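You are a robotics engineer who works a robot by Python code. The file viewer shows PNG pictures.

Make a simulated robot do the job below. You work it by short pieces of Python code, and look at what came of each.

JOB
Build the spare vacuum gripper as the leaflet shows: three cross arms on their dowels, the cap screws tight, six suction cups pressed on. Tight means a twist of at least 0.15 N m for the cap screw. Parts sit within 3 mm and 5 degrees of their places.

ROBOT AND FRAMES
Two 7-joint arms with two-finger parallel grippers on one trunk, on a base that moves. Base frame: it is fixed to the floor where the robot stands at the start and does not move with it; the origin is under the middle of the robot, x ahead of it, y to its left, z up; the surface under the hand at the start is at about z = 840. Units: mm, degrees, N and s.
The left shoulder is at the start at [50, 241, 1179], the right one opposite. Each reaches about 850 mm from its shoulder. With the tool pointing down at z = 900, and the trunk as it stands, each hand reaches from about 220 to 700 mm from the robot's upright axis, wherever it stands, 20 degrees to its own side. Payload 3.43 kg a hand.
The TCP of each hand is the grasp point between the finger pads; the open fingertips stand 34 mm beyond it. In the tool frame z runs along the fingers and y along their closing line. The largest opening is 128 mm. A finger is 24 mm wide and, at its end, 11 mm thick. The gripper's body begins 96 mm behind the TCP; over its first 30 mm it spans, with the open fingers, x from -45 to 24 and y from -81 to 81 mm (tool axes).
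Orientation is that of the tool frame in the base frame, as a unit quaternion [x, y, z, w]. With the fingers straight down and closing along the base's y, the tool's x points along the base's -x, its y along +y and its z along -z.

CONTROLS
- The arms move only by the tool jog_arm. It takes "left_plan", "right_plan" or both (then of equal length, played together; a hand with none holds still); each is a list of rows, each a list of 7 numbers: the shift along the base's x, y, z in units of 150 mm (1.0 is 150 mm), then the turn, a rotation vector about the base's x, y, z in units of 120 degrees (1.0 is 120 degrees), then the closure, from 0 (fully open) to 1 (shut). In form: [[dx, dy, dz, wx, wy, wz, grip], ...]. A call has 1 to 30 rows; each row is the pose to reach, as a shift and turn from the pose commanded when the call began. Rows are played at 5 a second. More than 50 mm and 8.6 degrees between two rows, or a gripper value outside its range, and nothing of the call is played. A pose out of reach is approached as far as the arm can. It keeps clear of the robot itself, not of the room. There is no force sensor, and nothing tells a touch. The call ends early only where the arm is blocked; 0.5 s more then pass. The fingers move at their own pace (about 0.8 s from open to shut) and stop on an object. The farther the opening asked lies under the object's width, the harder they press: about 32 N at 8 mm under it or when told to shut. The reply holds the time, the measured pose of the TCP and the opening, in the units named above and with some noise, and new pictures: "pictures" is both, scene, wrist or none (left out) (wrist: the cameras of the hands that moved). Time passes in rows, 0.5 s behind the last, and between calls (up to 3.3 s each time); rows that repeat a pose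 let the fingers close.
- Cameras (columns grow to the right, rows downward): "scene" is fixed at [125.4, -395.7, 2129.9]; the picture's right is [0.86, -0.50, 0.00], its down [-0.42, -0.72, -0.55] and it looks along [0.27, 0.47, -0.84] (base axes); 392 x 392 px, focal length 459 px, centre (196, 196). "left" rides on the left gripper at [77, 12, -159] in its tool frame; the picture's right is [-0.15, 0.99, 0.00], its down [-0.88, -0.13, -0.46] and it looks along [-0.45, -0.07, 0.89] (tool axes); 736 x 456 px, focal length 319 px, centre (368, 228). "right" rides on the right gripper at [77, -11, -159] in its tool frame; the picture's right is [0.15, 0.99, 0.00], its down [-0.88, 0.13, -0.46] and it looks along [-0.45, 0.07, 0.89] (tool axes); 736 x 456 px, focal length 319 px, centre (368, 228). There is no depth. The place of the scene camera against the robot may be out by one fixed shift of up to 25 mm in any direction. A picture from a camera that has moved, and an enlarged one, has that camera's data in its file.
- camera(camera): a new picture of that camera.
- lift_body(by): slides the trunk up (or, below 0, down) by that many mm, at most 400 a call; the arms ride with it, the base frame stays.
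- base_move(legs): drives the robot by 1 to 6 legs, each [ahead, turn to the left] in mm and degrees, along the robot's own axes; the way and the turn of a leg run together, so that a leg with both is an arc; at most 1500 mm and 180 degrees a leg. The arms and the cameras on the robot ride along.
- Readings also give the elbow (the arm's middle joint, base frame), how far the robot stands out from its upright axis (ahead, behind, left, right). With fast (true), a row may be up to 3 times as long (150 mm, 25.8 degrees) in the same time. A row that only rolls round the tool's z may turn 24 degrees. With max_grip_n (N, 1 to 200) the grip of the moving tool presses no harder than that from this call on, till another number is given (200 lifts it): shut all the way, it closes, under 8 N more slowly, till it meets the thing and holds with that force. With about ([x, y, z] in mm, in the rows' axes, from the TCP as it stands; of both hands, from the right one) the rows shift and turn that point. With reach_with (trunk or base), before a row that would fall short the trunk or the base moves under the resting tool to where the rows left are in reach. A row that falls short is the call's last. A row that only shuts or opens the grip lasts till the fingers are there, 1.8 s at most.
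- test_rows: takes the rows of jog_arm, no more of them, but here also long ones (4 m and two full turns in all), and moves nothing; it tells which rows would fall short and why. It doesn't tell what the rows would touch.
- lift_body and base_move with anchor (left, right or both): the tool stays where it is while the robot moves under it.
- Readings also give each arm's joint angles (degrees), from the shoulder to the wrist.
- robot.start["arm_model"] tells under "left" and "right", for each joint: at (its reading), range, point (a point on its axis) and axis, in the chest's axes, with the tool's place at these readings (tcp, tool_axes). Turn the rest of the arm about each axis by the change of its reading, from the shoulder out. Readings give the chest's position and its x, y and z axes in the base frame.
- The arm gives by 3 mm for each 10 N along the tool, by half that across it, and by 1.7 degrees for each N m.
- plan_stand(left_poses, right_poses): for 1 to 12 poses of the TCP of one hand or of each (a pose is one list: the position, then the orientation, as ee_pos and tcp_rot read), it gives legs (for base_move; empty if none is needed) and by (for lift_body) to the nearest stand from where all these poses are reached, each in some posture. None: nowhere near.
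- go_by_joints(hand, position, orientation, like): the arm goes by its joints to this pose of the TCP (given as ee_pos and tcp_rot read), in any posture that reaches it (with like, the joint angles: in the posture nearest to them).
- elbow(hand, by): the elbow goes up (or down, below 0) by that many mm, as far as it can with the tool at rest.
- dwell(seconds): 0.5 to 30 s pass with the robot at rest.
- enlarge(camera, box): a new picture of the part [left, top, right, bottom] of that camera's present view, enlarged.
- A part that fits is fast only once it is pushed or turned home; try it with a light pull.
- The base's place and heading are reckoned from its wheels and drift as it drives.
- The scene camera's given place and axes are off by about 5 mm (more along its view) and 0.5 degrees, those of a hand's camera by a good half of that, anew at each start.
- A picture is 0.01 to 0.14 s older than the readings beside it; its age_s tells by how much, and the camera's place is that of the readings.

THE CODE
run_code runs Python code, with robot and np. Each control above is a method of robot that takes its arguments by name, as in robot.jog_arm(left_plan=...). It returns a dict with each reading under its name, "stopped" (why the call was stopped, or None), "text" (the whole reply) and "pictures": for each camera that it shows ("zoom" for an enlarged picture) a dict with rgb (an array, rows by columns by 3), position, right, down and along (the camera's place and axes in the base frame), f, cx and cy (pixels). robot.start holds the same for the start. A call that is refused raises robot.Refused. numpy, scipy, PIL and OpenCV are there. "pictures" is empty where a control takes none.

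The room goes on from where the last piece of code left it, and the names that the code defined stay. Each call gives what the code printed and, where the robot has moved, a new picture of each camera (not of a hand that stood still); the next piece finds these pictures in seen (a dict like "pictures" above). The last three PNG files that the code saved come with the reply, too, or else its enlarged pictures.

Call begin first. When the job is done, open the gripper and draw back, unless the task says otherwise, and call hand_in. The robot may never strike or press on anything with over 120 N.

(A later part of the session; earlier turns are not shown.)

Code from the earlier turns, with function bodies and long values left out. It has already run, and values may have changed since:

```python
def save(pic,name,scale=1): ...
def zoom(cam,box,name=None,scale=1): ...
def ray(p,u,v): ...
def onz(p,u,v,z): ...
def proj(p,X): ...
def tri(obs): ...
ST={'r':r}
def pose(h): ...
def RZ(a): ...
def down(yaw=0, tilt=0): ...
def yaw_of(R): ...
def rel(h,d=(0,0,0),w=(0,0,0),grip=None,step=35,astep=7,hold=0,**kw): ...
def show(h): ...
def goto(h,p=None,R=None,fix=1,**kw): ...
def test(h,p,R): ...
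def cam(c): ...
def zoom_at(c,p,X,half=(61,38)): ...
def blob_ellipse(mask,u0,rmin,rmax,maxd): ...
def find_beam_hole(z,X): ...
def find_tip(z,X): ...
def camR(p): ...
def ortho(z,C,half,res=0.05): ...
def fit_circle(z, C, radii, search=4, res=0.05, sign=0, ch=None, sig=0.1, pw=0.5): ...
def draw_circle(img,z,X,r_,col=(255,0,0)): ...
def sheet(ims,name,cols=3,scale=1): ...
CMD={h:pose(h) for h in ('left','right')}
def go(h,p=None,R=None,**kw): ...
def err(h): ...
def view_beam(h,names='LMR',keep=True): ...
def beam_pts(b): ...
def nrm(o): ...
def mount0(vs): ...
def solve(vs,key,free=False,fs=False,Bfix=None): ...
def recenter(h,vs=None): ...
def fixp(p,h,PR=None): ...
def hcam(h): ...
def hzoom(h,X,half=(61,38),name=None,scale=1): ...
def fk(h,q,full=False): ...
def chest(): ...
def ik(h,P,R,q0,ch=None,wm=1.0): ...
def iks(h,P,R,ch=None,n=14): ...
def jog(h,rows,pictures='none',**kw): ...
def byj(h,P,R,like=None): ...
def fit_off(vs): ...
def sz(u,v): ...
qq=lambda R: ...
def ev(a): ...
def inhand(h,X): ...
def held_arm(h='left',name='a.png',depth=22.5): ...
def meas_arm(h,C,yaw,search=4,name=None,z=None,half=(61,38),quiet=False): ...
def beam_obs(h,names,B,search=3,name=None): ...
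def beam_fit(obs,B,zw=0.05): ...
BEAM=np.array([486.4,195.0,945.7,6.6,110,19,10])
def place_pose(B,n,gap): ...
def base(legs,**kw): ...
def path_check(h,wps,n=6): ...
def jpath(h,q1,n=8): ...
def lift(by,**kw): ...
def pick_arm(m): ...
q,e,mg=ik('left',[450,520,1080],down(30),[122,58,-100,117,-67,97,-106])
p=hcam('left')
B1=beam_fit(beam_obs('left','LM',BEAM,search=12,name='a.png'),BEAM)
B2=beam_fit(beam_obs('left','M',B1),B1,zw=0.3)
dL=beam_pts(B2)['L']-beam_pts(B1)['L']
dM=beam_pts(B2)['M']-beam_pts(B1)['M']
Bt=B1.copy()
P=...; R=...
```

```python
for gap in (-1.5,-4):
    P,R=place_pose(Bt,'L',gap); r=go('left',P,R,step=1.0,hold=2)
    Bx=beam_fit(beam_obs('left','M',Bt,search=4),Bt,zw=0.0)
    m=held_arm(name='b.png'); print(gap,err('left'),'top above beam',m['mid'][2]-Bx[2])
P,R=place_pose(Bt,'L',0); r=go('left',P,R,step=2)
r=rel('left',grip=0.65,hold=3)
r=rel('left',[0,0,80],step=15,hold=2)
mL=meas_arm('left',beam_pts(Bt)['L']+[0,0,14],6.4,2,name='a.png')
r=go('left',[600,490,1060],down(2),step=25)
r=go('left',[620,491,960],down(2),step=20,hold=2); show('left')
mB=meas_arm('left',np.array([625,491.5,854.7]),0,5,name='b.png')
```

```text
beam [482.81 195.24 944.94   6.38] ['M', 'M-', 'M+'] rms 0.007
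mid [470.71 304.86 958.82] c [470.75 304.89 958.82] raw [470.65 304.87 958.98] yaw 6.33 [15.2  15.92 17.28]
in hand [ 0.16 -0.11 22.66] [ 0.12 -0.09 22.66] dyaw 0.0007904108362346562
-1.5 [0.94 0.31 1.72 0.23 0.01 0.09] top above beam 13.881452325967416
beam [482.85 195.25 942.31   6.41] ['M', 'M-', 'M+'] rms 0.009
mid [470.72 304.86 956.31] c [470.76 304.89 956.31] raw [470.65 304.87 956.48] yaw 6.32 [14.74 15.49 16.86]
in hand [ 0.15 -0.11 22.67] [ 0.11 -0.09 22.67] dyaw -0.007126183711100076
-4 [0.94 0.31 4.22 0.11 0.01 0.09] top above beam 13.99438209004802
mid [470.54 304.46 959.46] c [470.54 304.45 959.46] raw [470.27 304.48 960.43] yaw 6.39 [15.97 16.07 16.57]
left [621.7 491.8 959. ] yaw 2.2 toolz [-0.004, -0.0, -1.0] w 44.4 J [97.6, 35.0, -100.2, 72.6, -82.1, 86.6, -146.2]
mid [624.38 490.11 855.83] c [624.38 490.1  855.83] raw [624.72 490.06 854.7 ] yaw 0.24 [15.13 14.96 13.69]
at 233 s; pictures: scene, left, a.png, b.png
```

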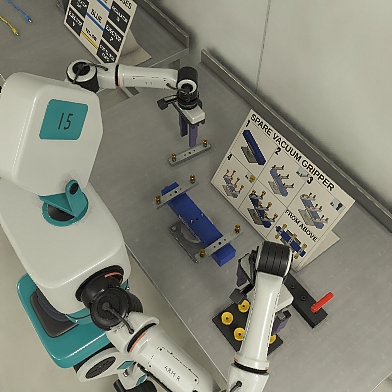

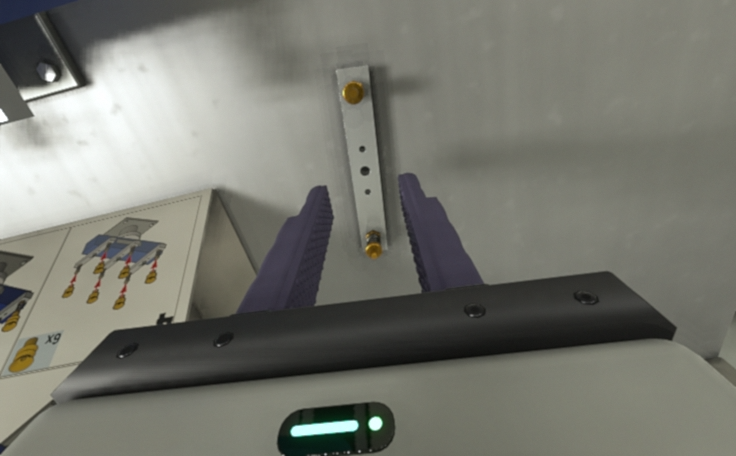

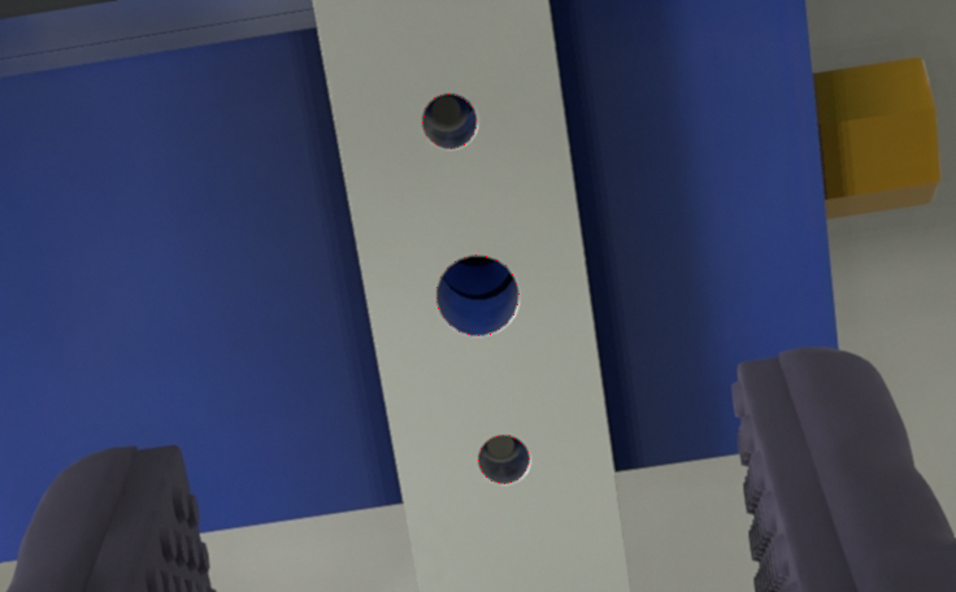

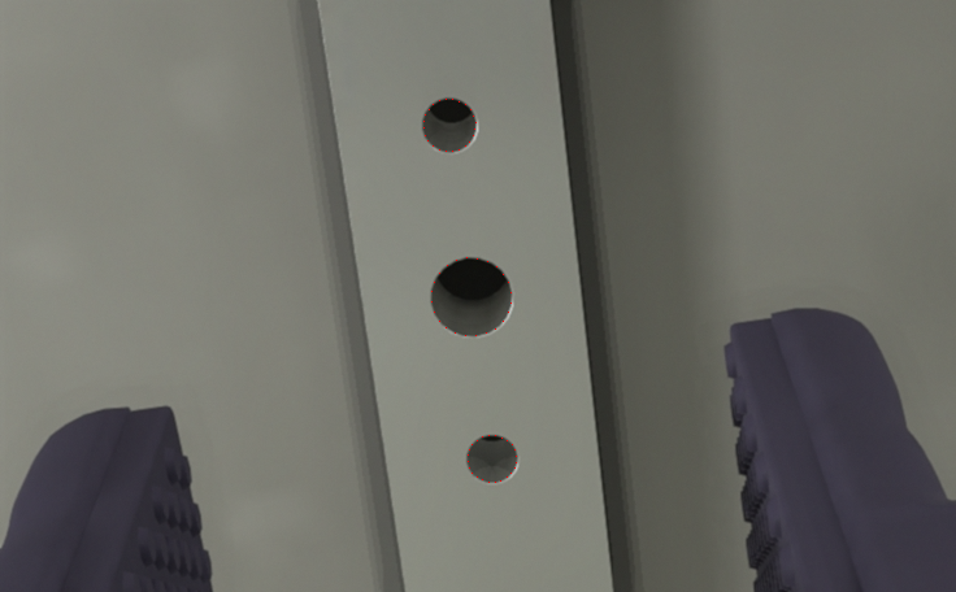

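```python
m=pick_arm(mB)
assert m is not None and np.linalg.norm(inhand('left',m['mid'])-[0,0,22.5])<1.5
r=rel('left',grip=0.79,hold=1); r=rel('left',grip=1.0,hold=3); show('left')
r=rel('left',[0,0,20],step=5); r=go('left',[610,490,1075],down(3),step=25)
r=go('left',[500,350,1075],down(6.4),step=25)
r=go('left',[478,245,1075],down(6.4),step=25)
r=go('left',[478,245,1008],down(6.4),step=20,hold=2); show('left'); print(err('left'))
m=held_arm(name='b.png')
B1=beam_fit(beam_obs('left','M',Bt,search=4,name='a.png'),Bt)
def ref_arms(h,B,names='LR'):
    o={}
    for n in names:
        mm=meas_arm(h,beam_pts(B)[n]+[0,0,14],B[3],2.5,quiet=True); o[n]=mm; print(n,mm['raw'],mm['f'][0]['X'],np.array(mm['sc']))
    return o
ra=ref_arms('left',B1)
```

```text
mid [624.61 489.5  855.61] c [624.62 489.53 855.61] raw [624.53 489.51 855.83] yaw 0.55 [11.95 14.33 14.1 ]
left [624.2 490.2 877. ] yaw 0.7 toolz [-0.004, -0.004, -1.0] w 44.4 J [90.3, 33.3, -103.5, 69.9, -84.9, 77.6, -148.6]
mid [624.46 489.93 855.78] c [624.48 489.95 855.78] raw [624.53 489.91 855.61] yaw 0.37 [12.81 14.52 14.79]
[ 0.15  0.43 22.34]
left [624.2 490.2 877.1] yaw 0.7 toolz [-0.004, -0.004, -1.0] w 23.4 J [90.3, 33.3, -103.5, 70.0, -84.9, 77.6, -148.5]
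left [ 477.8  244.7 1007.1] yaw 6.1 toolz [-0.002, -0.002, -1.0] w 23.4 J [107.7, 15.1, -98.0, 99.5, -73.5, 83.9, -96.6]
[-0.2  -0.3  -0.9  -0.12  0.11 -0.33]
mid [477.94 244.89 985.62] c [477.97 244.9  985.62] raw [477.99 244.89 985.5 ] yaw 6.23 [13.34 13.81 17.53]
in hand [ 0.07 -0.1  22.38] [ 0.04 -0.09 22.38] dyaw -0.17457709321802017
beam [483.98 194.21 945.96   6.69] ['M', 'M-', 'M+'] rms 0.016
L [471.54 303.89 959.96] [471.56 303.93 959.96] [15.31 14.13 13.59]
R [496.15  85.65 959.96] [496.14  85.64 959.96] [20.28 18.66 19.76]
at 247 s; pictures: scene, left, b.png, a.png
```

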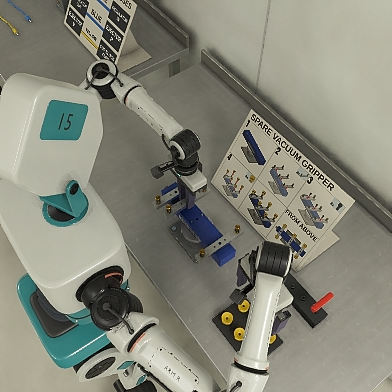

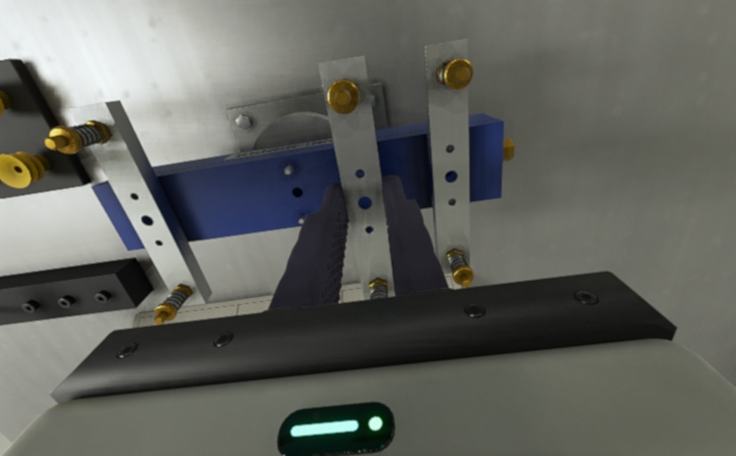

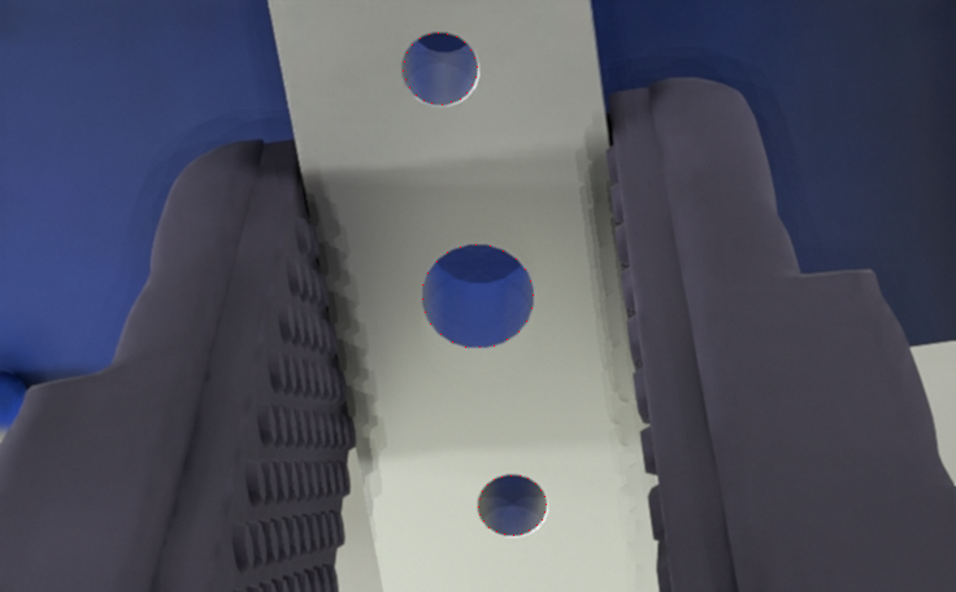

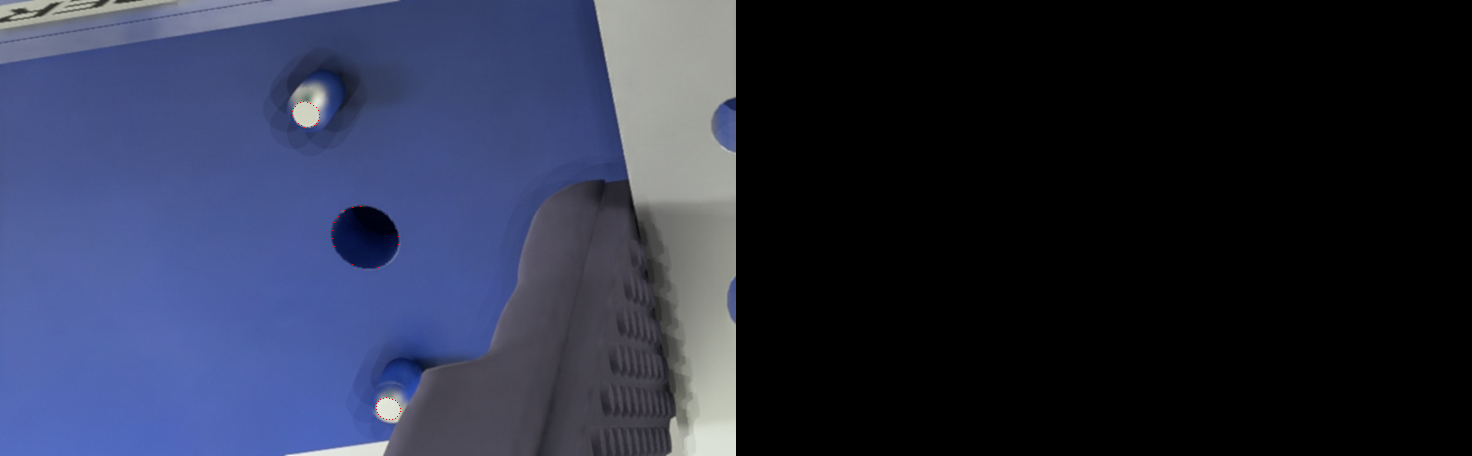

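```python
def frame_LR(h,B,dist=220):
    o=[meas_arm(h,beam_pts(B)[n]+[0,0,14],B[3],3,quiet=True) for n in 'LR']
    a,b=o[0]['raw'],o[1]['raw'];k=dist/np.linalg.norm(a-b);c=o[0]['z']['position']
    mid=c+k*((a+b)/2-c);yw=np.degrees(np.arctan2(*(a-b)[[1,0]]))-90
    Bn=np.r_[mid-[0,0,14],yw,110,19,10]; print('LR',Bn[:4],np.min([x['sc'] for x in o])); return Bn
F0=frame_LR('left',B1); 
gM=beam_obs('left','M',B1)['M']; offM=onz(gM['z'],*gM['uv'],F0[2])-F0[:3]; print(offM)
IH=np.array([0.06,-0.10,22.4]); DY=-0.15
Bt=F0.copy(); Bt[:3]+=offM
P,R=place_pose(Bt,'M',16); r=go('left',P,R,step=12)
P,R=place_pose(Bt,'M',13); r=go('left',P,R,hold=2)
Bt=frame_LR('left',Bt); Bt[:3]+=offM*0.5
for gap in (11.5,9,6,3,0.5):
    P,R=place_pose(Bt,'M',gap); r=go('left',P,R,step=1.5,hold=1)
    Bx=frame_LR('left',Bt)
    if Bx[2]<Bt[2]-1.8: break
m=held_arm(name='b.png')
```

```text
LR [483.98 194.67 945.59   6.43] 13.381539
[ 0.14 -0.53  0.  ]
LR [483.3  195.17 945.89   6.61] 13.313422
LR [483.21 195.53 945.68   6.28] 13.443347
LR [482.94 195.39 945.48   6.28] 13.805981
LR [483.09 195.48 945.75   6.28] 13.6808195
LR [483.09 195.41 945.96   6.28] 13.396647
LR [483.08 195.36 945.42   6.28] 13.651975
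mid [483.38 194.9  960.35] c [483.41 194.91 960.35] raw [483.4  194.9  960.29] yaw 6.57 [15.27 14.33 13.5 ]
in hand [ 0.05 -0.11 22.45] [ 0.02 -0.1  22.45] dyaw -0.19315584294495736
at 253 s; pictures: scene, left, b.png
```

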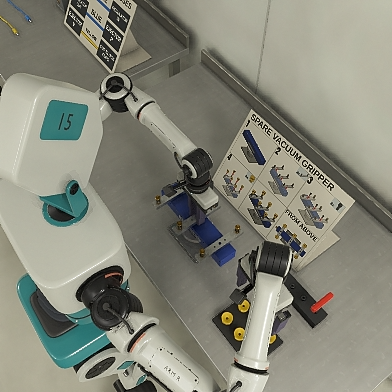

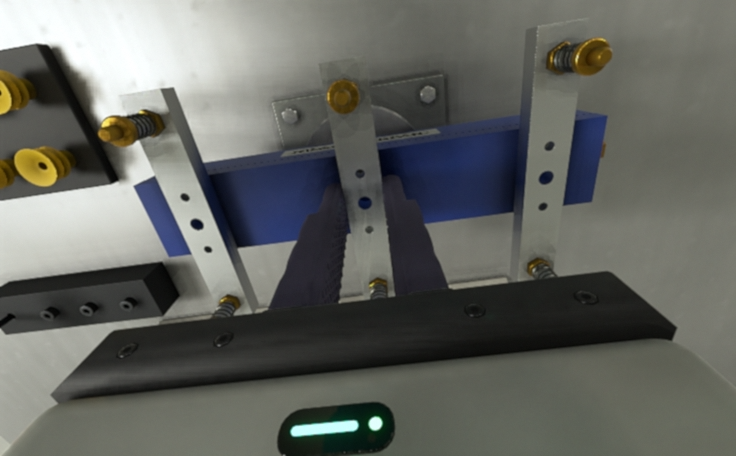

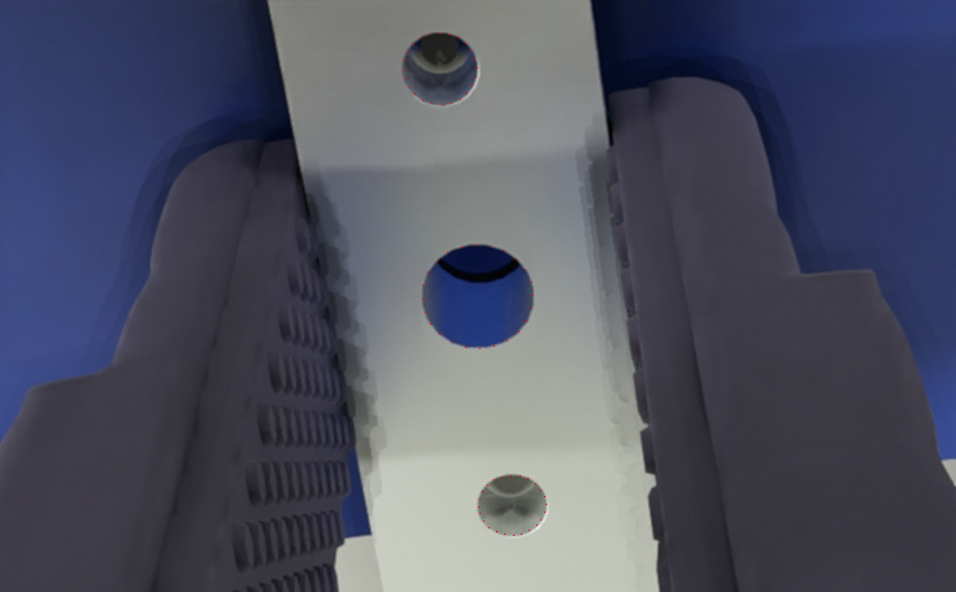

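```python
for gap in (-1.5,-4):
    P,R=place_pose(Bt,'M',gap); r=go('left',P,R,step=1.0,hold=2)
    Bx=frame_LR('left',Bt)
    m=held_arm(name='b.png'); print(gap,err('left'),'top above beam',m['mid'][2]-Bx[2])
P,R=place_pose(Bt,'M',0); r=go('left',P,R,step=2)
r=rel('left',grip=0.65,hold=3)
r=rel('left',[0,0,95],step=15,hold=2)
BEAM=frame_LR('left',Bt)
mM=meas_arm('left',beam_pts(Bt)['M']+[0,0,14],6.4,2,name='a.png')
r=go('left',[450,520,1080],down(30),step=30)
r=go('right',[560,-90,1060],down(6.6),step=25,hold=2); show('right'); print(err('right'))
pS1=hcam('right'); zS1=hzoom('right',[633,-125,885],(120,75),'b.png',1.5)
```

```text
LR [483.08 195.41 944.     6.28] 15.087093
mid [483.38 194.9  958.34] c [483.41 194.91 958.34] raw [483.4  194.9  958.29] yaw 6.58 [14.94 14.42 13.35]
in hand [ 0.05 -0.11 22.46] [ 0.01 -0.1  22.46] dyaw -0.18134279650386187
-1.5 [ 0.28 -0.22  1.11 -0.24  0.22  0.01] top above beam 14.333545499723755
LR [483.07 195.41 941.51   6.28] 13.00977
mid [483.38 194.91 955.84] c [483.42 194.92 955.84] raw [483.4  194.9  955.79] yaw 6.58 [15.98 15.52 14.28]
in hand [ 0.05 -0.11 22.45] [ 0.01 -0.1  22.45] dyaw -0.17954013880784192
-4 [ 0.28 -0.22  3.61 -0.24  0.22  0.01] top above beam 14.326235047650925
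LR [483.36 195.1  945.88   6.32] 13.519775
mid [483.77 194.63 959.98] c [483.78 194.63 959.98] raw [483.79 194.63 959.89] yaw 6.63 [16.44 15.33 13.98]
right [ 559.7  -89.9 1059.9] yaw 6.4 toolz [-0.004, -0.002, -1.0] w 128.2 J [101.9, 60.4, -84.0, 98.3, -81.6, 105.5, -141.9]
[-0.3   0.1  -0.1  -0.13  0.22 -0.18]
at 264 s; pictures: scene, right, left, a.png, b.png
```

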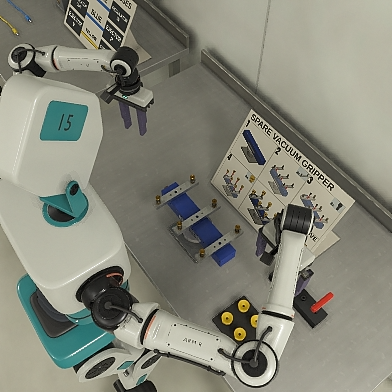

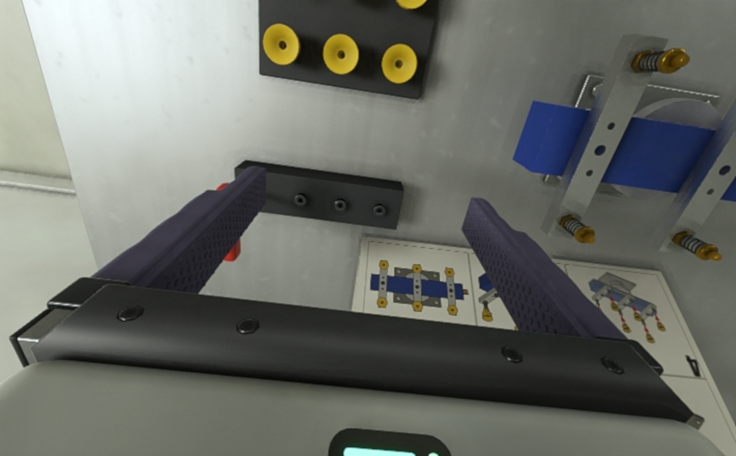

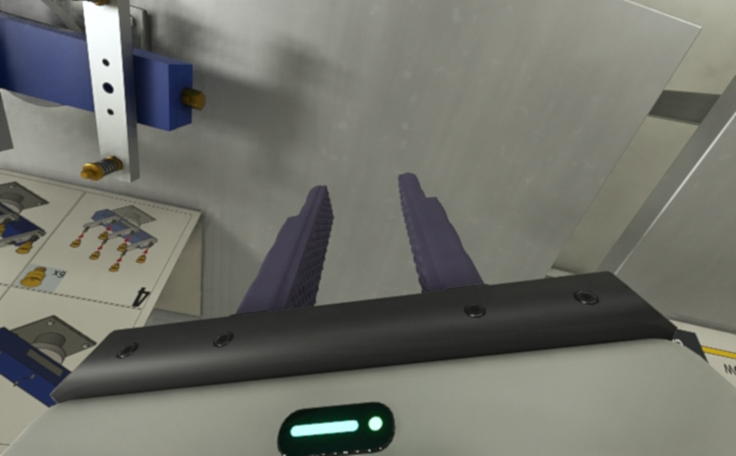

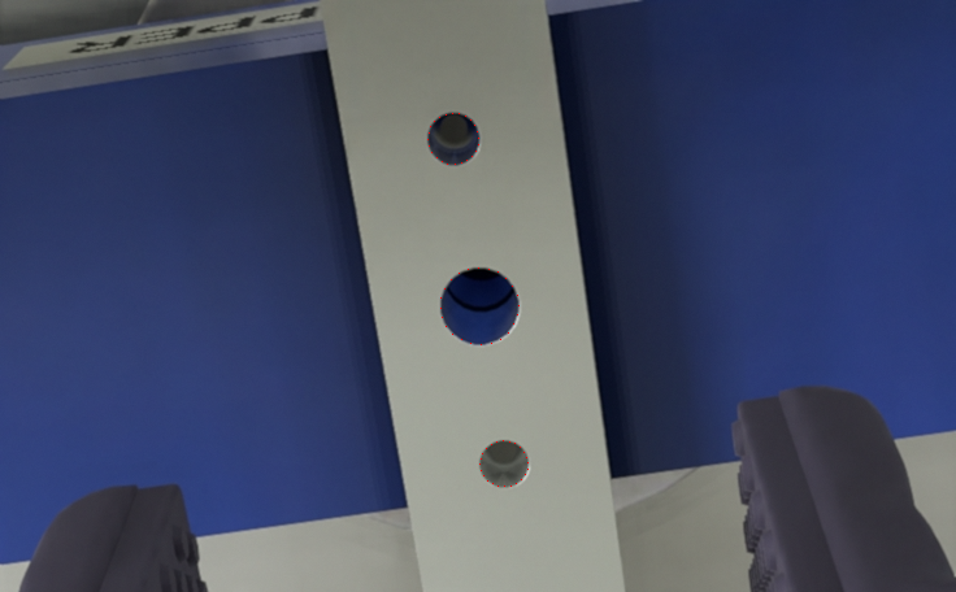

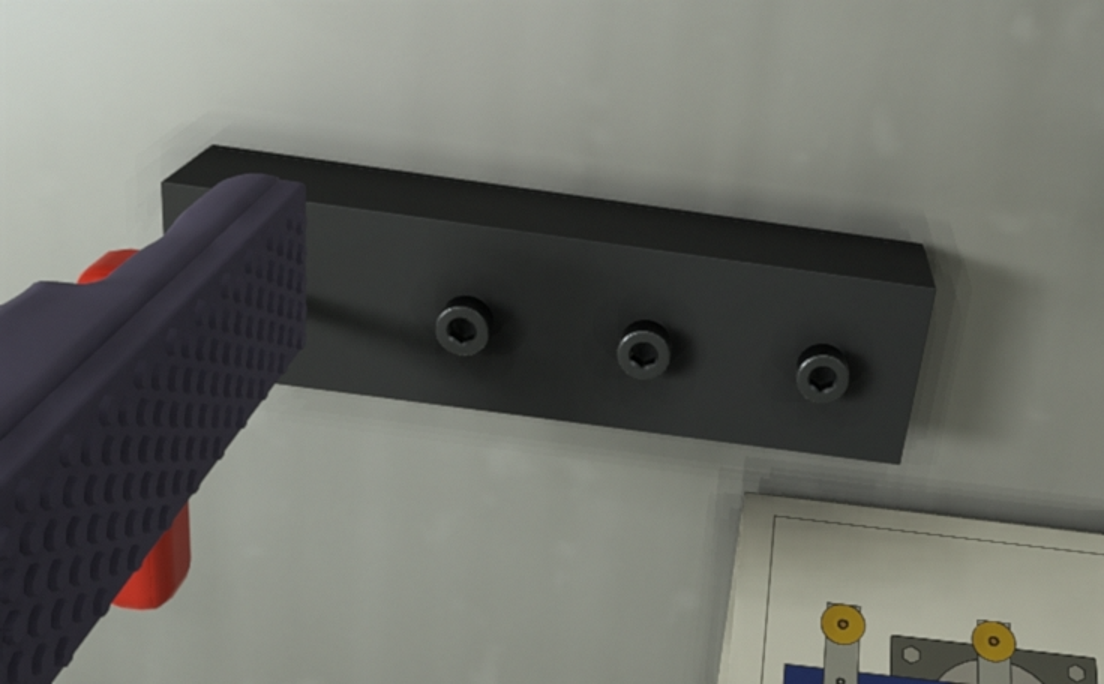

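```python
r=go('right',[600,-130,1070],down(6.6),grip=0.72,step=25,hold=2)
zS2=hzoom('right',[640,-150,900],(150,93),'a.png',1.5)
print(test('right',[620,-60,1070],down(-70)))
r=go('right',[600,-60,1070],down(-70),step=25,hold=2); show('right')
zS3=hzoom('right',[640,-150,900],(150,93),'b.png',1.5)
```

```text
every row is in reach
right [ 600.6  -59.6 1068.8] yaw -70.0 toolz [0.003, -0.002, -1.0] w 35.8 J [102.9, 51.2, -85.3, 88.1, -82.4, 104.9, -66.6]
at 267 s; pictures: scene, right, a.png, b.png
```

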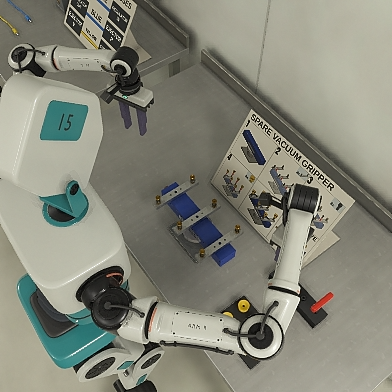

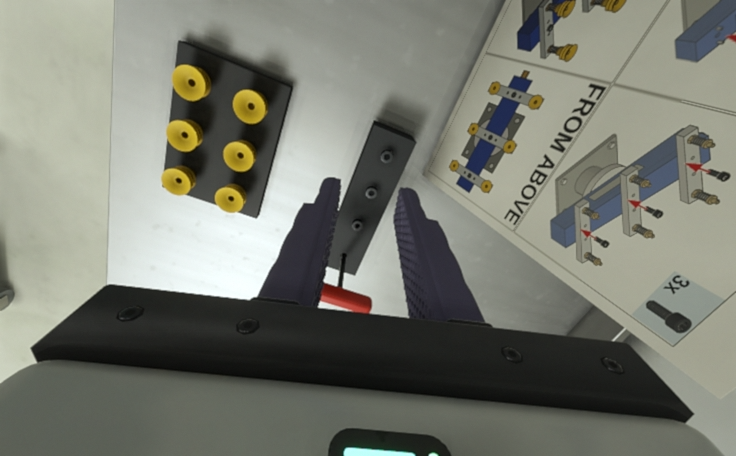

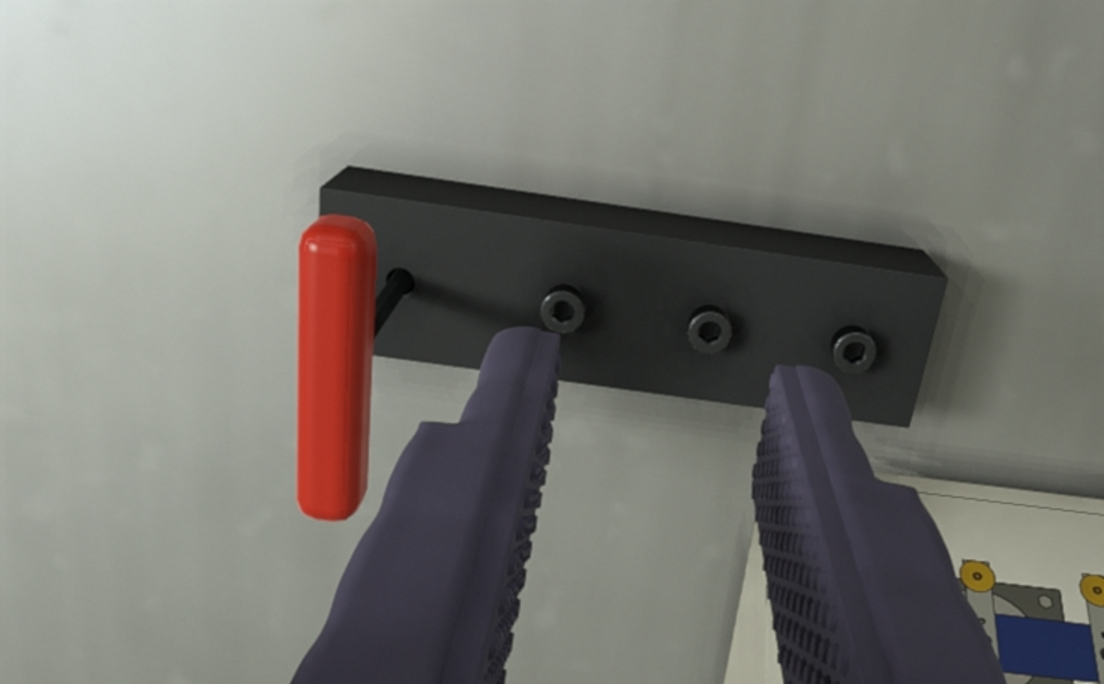

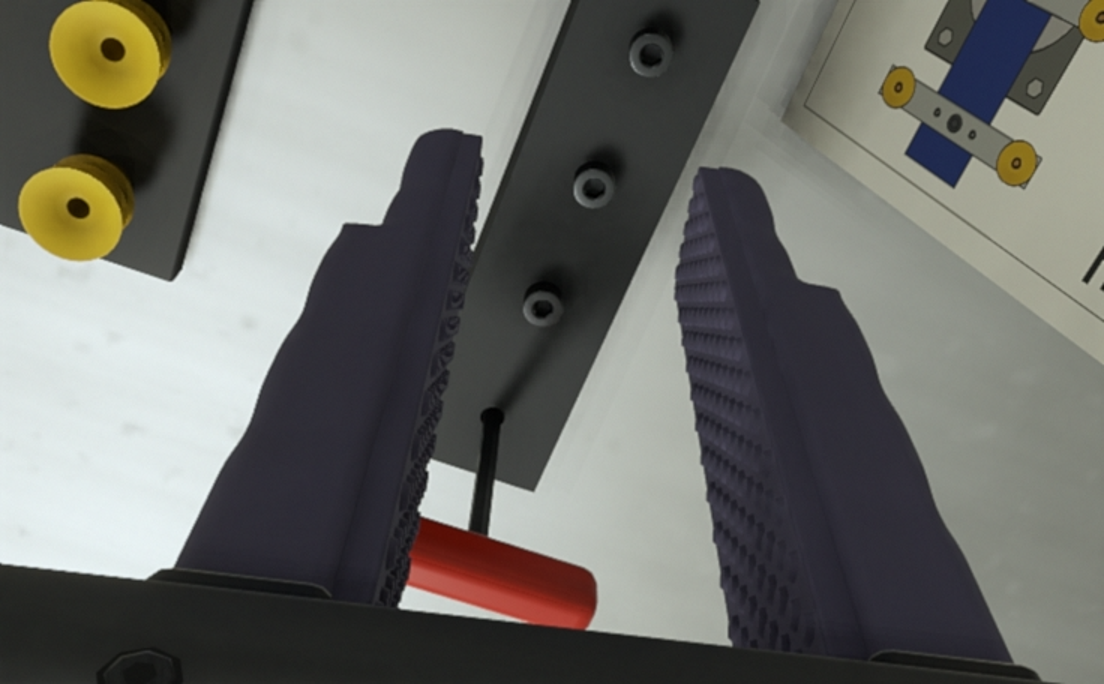

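```python
def T15(*o): return tri([(z,u/1.5,v/1.5) for z,u,v in o])
SC=[]
for a,b,c in [((822,377),(854,352),(650,54)),((643,354),(709,332),(593,188)),((462,330),(562,311),(542,308))]:
    X,e=T15((zS1,*a),(zS2,*b),(zS3,*c)); print(X,e); SC.append(X)
KH,e=T15((zS2,400,282),(zS3,492,415)); print('key hole',KH,e)
print('block corner',T15((zS1,935,289),(zS2,946,278)),T15((zS1,901,463),(zS2,909,427),(zS3,760,2)))
print('leaflet',onz(zS3,783/1.5,120/1.5,840))
# handle: intersect with vertical plane through the key hole
for z,u,v in [(zS2,335,245),(zS2,325,515),(zS2,331,380),(zS3,479,533)]:
    o,d=ray(z,u/1.5,v/1.5); tt=ev(96.6); print(o+d*((KH-o)@tt)/(d@tt))
for X in SC:
    f=fit_circle(zS1,X,np.arange(5.6,7.2,0.2),1.5); print(f['X'],f['r'],f['score'])
pp=hcam('right'); o,d=ray(pp,735,398); print('leaflet top right~',o+d*(1086-o[2])/d[2])
```

```text
[624.06 -59.88 882.91] [1.06 1.1  0.77]
[ 629.51 -104.58  883.31] [1.17 1.17 0.79]
[ 634.95 -149.1   883.19] [1.3  1.23 0.73]
key hole [ 641.58 -200.16  872.55] [1.05 1.05]
block corner (array([599.3 , -36.37, 867.16]), array([1.08, 1.08])) (array([645.72, -32.14, 875.44]), array([1.32, 1.17, 0.4 ]))
leaflet [681.89 -66.08 840.  ]
[ 609.5  -203.87  959.04]
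[ 677.56 -196.    962.07]
[ 642.22 -200.08  959.48]
[ 641.4  -200.18  939.02]
[625.03 -58.59 882.91] 6.6000000000000005 6.356567
[ 630.3  -103.29  883.31] 6.6000000000000005 6.6613083
[ 635.84 -147.89  883.19] 6.6000000000000005 7.0080104
leaflet top right~ [ 877.47  -49.61 1086.  ]
at 267 s; pictures: none, as the robot has not moved
```

```python
r=go('right',[610,-59,1040],down(6.6),step=25,grip=0.78)
r=go('right',[624.5,-59,950],down(6.6),step=15,hold=2); show('right'); print(err('right'))
def meas_head(h,X,search=2,name=None,radii=(6.4,6.5,6.6),half=(61,38),z=None):
    z=z or hzoom(h,X,half); f=fit_circle(z,np.array(X,float),list(radii),search,sig=0.08)
    if name:
        img=z['rgb'].copy(); draw_circle(img,z,f['X'],f['r']); save(np.clip(img.astype(float)*1.8,0,255).astype(np.uint8),name,1.3)
    return f
f1=meas_head('right',SC[0],3,'a.png',np.arange(6.2,6.9,0.1)); f2=meas_head('right',SC[1],3,'b.png',np.arange(6.2,6.9,0.1))
print([(f['X'],f['r'],f['score']) for f in (f1,f2)],np.linalg.norm(f1['X']-f2['X']))
```

```text
right [624.5 -59.1 950.6] yaw 6.5 toolz [-0.002, 0.004, -1.0] w 28.4 J [90.8, 50.3, -89.3, 85.9, -89.4, 91.4, -145.8]
[ 0.   -0.1   0.6   0.22  0.13 -0.06]
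[(array([624.44, -60.66, 882.91]), np.float64(6.499999999999999), np.float32(11.619602)), (array([ 629.8 , -105.35,  883.31]), np.float64(6.499999999999999), np.float32(12.637805))] 45.01567133383617
at 272 s; pictures: scene, right, a.png, b.png
```

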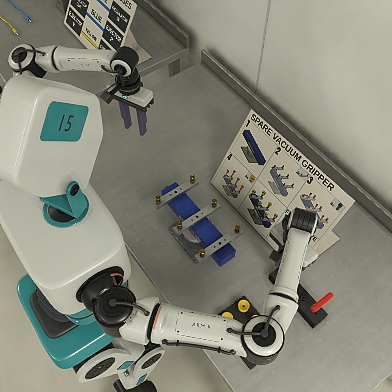

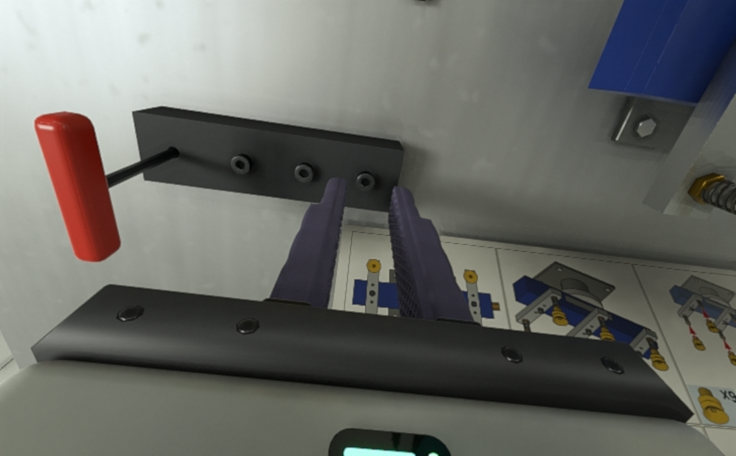

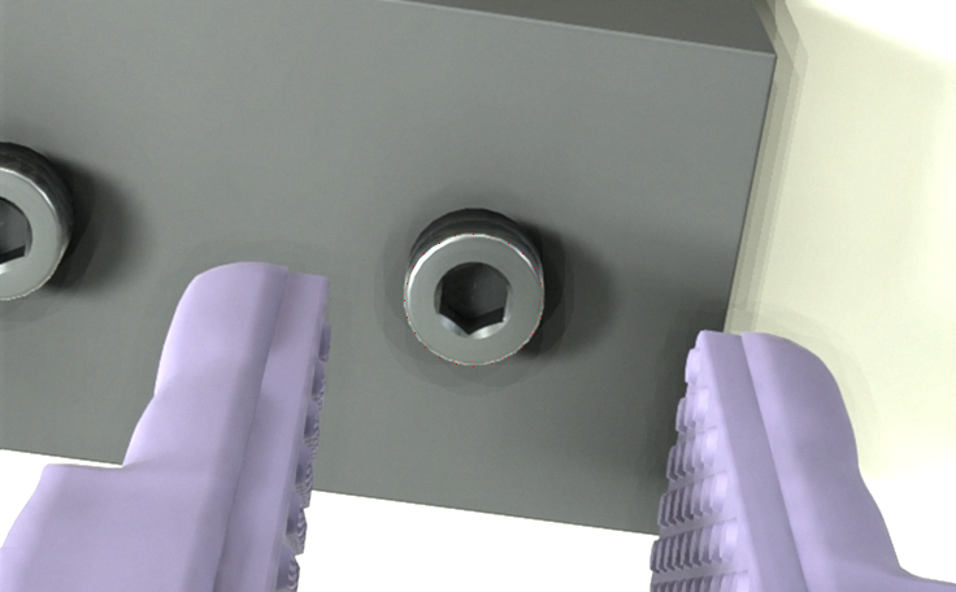

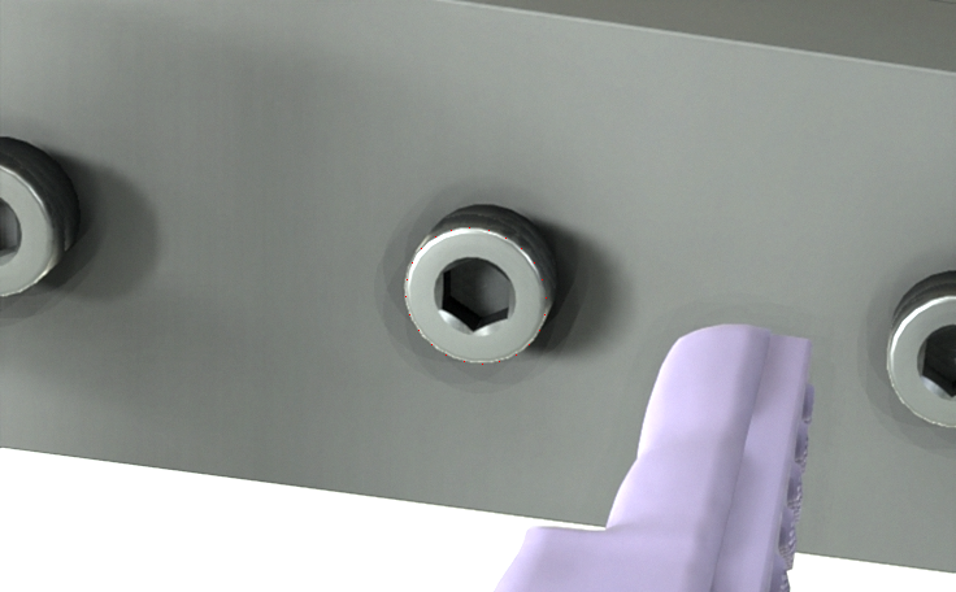

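```python
def approach_screw(X,yw,zt=883.0):
    r=go('right',[X[0],X[1],zt+42],down(yw),step=10,grip=0.81,hold=2)
    f=meas_head('right',[X[0],X[1],zt],2.5); X=f['X']; print(X,f['score'])
    r=go('right',[X[0],X[1],zt+27.5],down(yw),step=5,hold=2)
    f=meas_head('right',X,2,'a.png'); print(f['X'],f['score'],inhand('right',f['X']),err('right'))
    return f
f=approach_screw(f1['X'],6.6); show('right')
```

```text
[624.68 -59.67 883.  ] 10.928048
[623.97 -59.74 883.  ] 11.274483 [ 0.72  0.02 27.5 ] [ 0.32 -0.63  1.    0.11  0.12 -0.06]
right [625.  -60.3 911.5] yaw 6.5 toolz [-0.002, 0.002, -1.0] w 24.4 J [86.8, 50.3, -90.4, 85.5, -91.7, 86.9, -146.1]
at 274 s; pictures: scene, right, a.png
```

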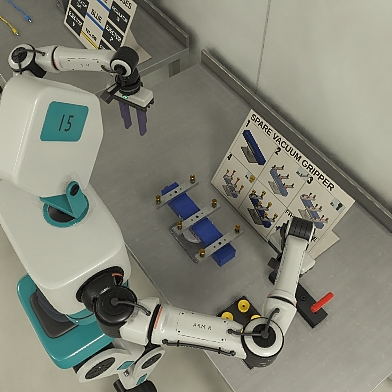

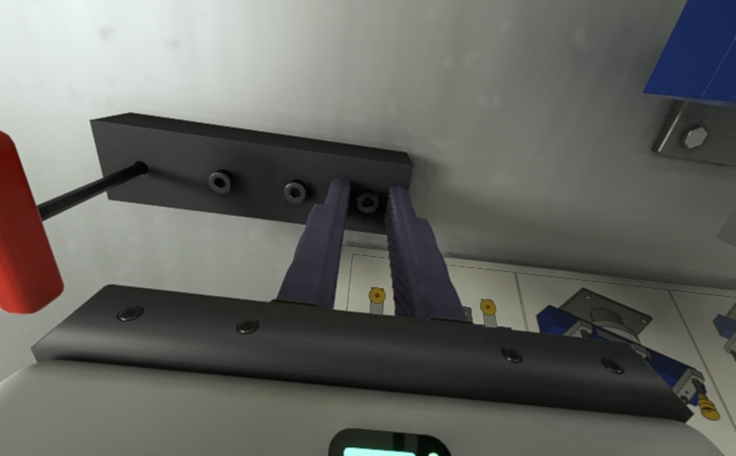

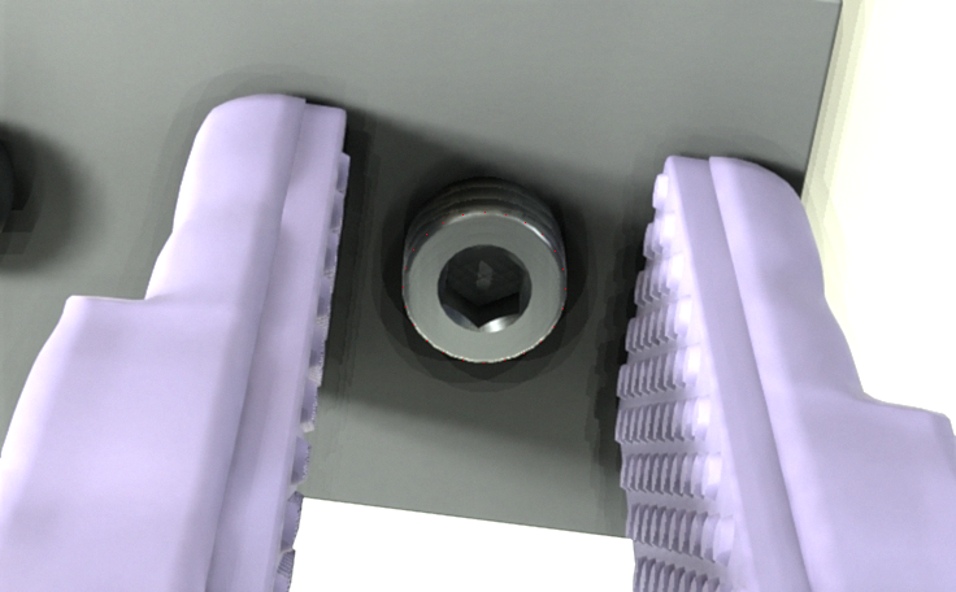

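```python
z=f['z']; P,R=CMD['right']
for u,v in [(346,108),(667,156)]: print(inhand('right',onz(z,u/1.3,v/1.3,P[2]-34)))
for i in range(2):
    r=rel('right',[0,0,1],hold=2); g=meas_head('right',f['X'],2); g2=meas_head('right',SC[2]*[1,1,0]+[0,0,883],3); print(g['X'],g2['X'],np.linalg.norm(g['X']-g2['X']),err('right'))
for i in range(3):
    r=rel('right',[0,0,-1],hold=2); g=meas_head('right',f['X'],2); g2=meas_head('right',SC[2]*[1,1,0]+[0,0,883],3); print(g['X'],g2['X'],np.linalg.norm(g['X']-g2['X']),err('right'))
```

```text
[ 11.77 -12.84  34.  ]
[11.64 13.18 34.  ]
[623.97 -59.93 883.  ] [ 635.04 -149.44  883.  ] 90.19080739673096 [-0.68  0.07  0.2   0.22  0.13 -0.06]
[623.94 -59.93 883.  ] [ 635.01 -149.39  883.  ] 90.14574116422253 [ 0.62 -0.73  0.    0.22  0.13 -0.06]
[623.87 -59.77 883.  ] [ 634.95 -149.21  883.  ] 90.12568823962721 [ 0.02 -0.93  0.9   0.22  0.13 -0.06]
[623.9  -59.75 883.  ] [ 634.95 -149.24  883.  ] 90.16947199638552 [ 0.52 -0.63 -0.7   0.22  0.13 -0.06]
[623.68 -59.93 883.  ] [ 634.72 -149.16  883.  ] 89.90796653975387 [ 0.52 -0.53 -0.2   0.11  0.12 -0.06]
at 277 s; pictures: scene, 540_zoom.png, 542_zoom.png, 543_zoom.png
```

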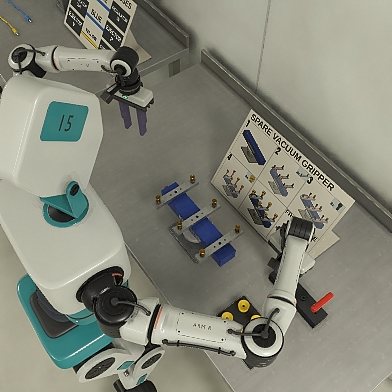

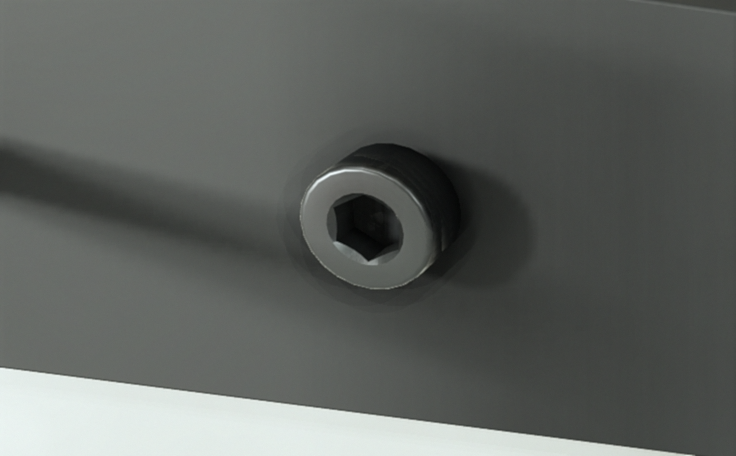

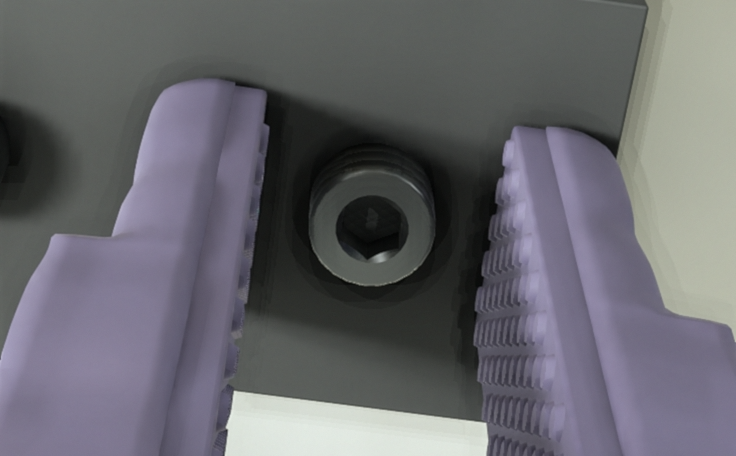

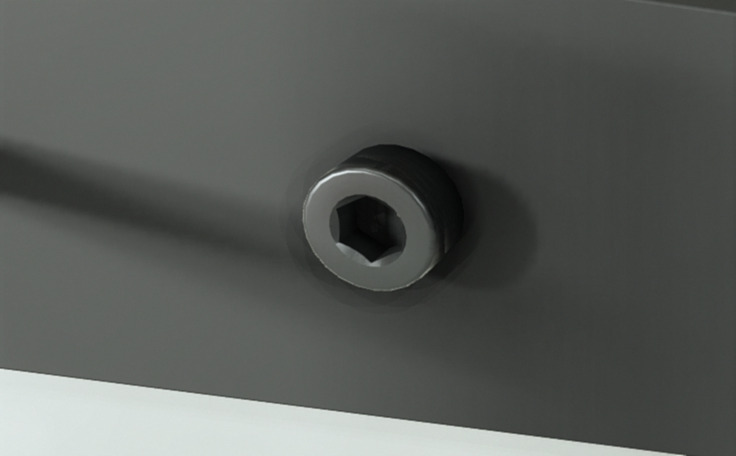

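```python
r=go('right',[623.95,-59.85,911.0],hold=2)
g=meas_head('right',f['X'],2); print(inhand('right',g['X']))
r=rel('right',grip=0.875,hold=1); r=rel('right',grip=1.0,hold=3); show('right')
P,R=CMD['right']; g=meas_head('right',P+R.apply([0,0,28.2]),2); print(inhand('right',g['X']),g['score'])
r=rel('right',[0,0,36],step=3); r=rel('right',[0,0,40],step=15,hold=2)
P,R=CMD['right']; g=meas_head('right',P+R.apply([0,0,28.2]),2,'a.png'); print(inhand('right',g['X']),g['score']); show('right')
```

```text
[ 0.17 -0.58 28.  ]
right [624.6 -59.2 911.4] yaw 6.5 toolz [-0.002, 0.004, -1.0] w 11.3 J [86.8, 50.4, -90.3, 85.7, -91.6, 87.1, -145.9]
[ 0.18  0.37 28.2 ] 7.47398
[ 0.24  0.35 28.2 ] 7.2111835
right [624.2 -60.  988.3] yaw 6.5 toolz [-0.002, 0.004, -1.0] w 11.3 J [93.7, 50.1, -86.7, 85.3, -87.9, 96.2, -146.0]
at 284 s; pictures: scene, right, a.png
```

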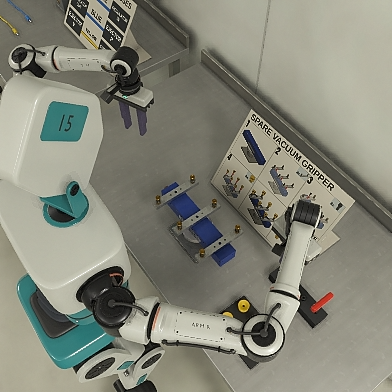

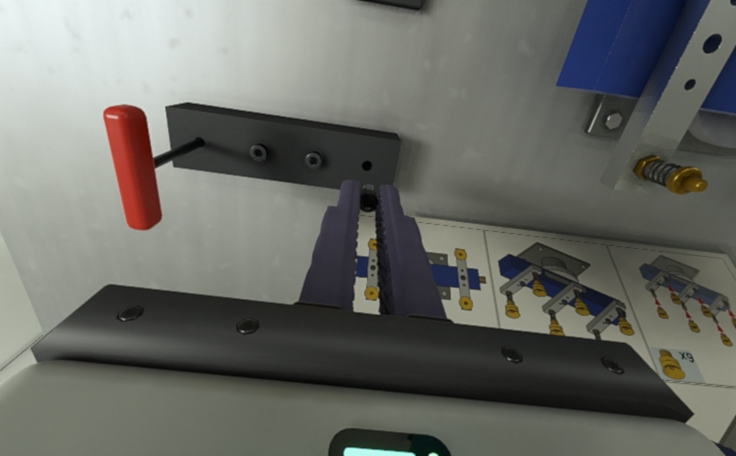

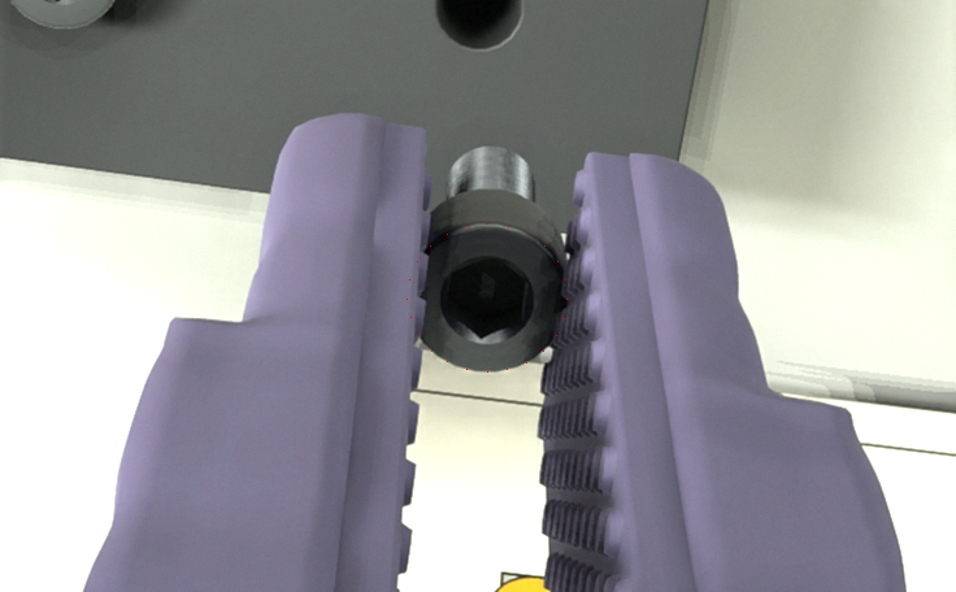

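```python
path_check('left',[((450,500,1060),down(150)),((450,490,1060),down(276)),((445,480,1040),down(276,45))])
for o in iks('left',(445,480,1040),down(276,45),n=12): print('   ',o[0].round(0),round(o[2]),(chest()[1].apply(fk('left',o[0],True)[2][3])+chest()[0]).round(0))
```

```text
[ 450.  500. 1060.] [ 119.   59. -102.  114.  -71.   96.   19.] 0.0 19 [ 242.  714. 1258.]
[ 450.  490. 1060.] [ 122.   57. -106.  114.  -70.   94.  146.] 0.0 21 [ 245.  708. 1270.]
[ 445.  480. 1040.] [ 80.  81. -73. 111. -50.  74. 118.] 0.0 33 [ 149.  753. 1169.]
    [ 49.  77. -37. 111. 124. -80. -58.] 33 [ 155.  750. 1133.]
    [ 80.  81. -73. 111. -50.  74. 118.] 33 [ 149.  753. 1169.]
    [ 141.   -5.  142.  111. -119.  -86. -158.] 5 [ 317.  450. 1406.]
    [ -21.  144.  -10.  111. -164.  -56. -120.] 0 [ 199.  639. 1402.]
at 284 s; pictures: none, as the robot has not moved
```

```python
r=go('left',[450,500,1070],down(150),grip=0.0)
r=go('left',[450,500,1070],down(276))
r=go('left',[445,490,1040],down(276,45),hold=1); show('left')
r=rel('right',[0,0,90],step=25)
r=go('right',[520,100,1078],down(6.6),step=25)
r=go('right',[483.5,195,1078],down(6.6),step=25)
r=go('right',[483.5,195,1045],down(6.6),step=15,hold=2); show('right'); print(err('right'))
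zl=hzoom('left',[483.5,195,990],name='a.png',scale=1.3)
zr=hzoom('right',[483.5,195,975],name='b.png',scale=1.3)
```

```text
left [ 444.9  490.6 1039.4] yaw -84.2 toolz [0.071, -0.706, -0.704] w 128.2 J [118.7, 80.9, -116.3, 109.6, -43.7, 70.7, 111.2]
right [ 482.7  196.1 1044.6] yaw 6.5 toolz [-0.002, 0.004, -1.0] w 11.3 J [101.7, 21.1, -84.1, 101.6, -77.1, 97.4, -99.4]
[-0.8   1.1  -0.4   0.22  0.13 -0.06]
at 300 s; pictures: scene, right, left, a.png, b.png
```

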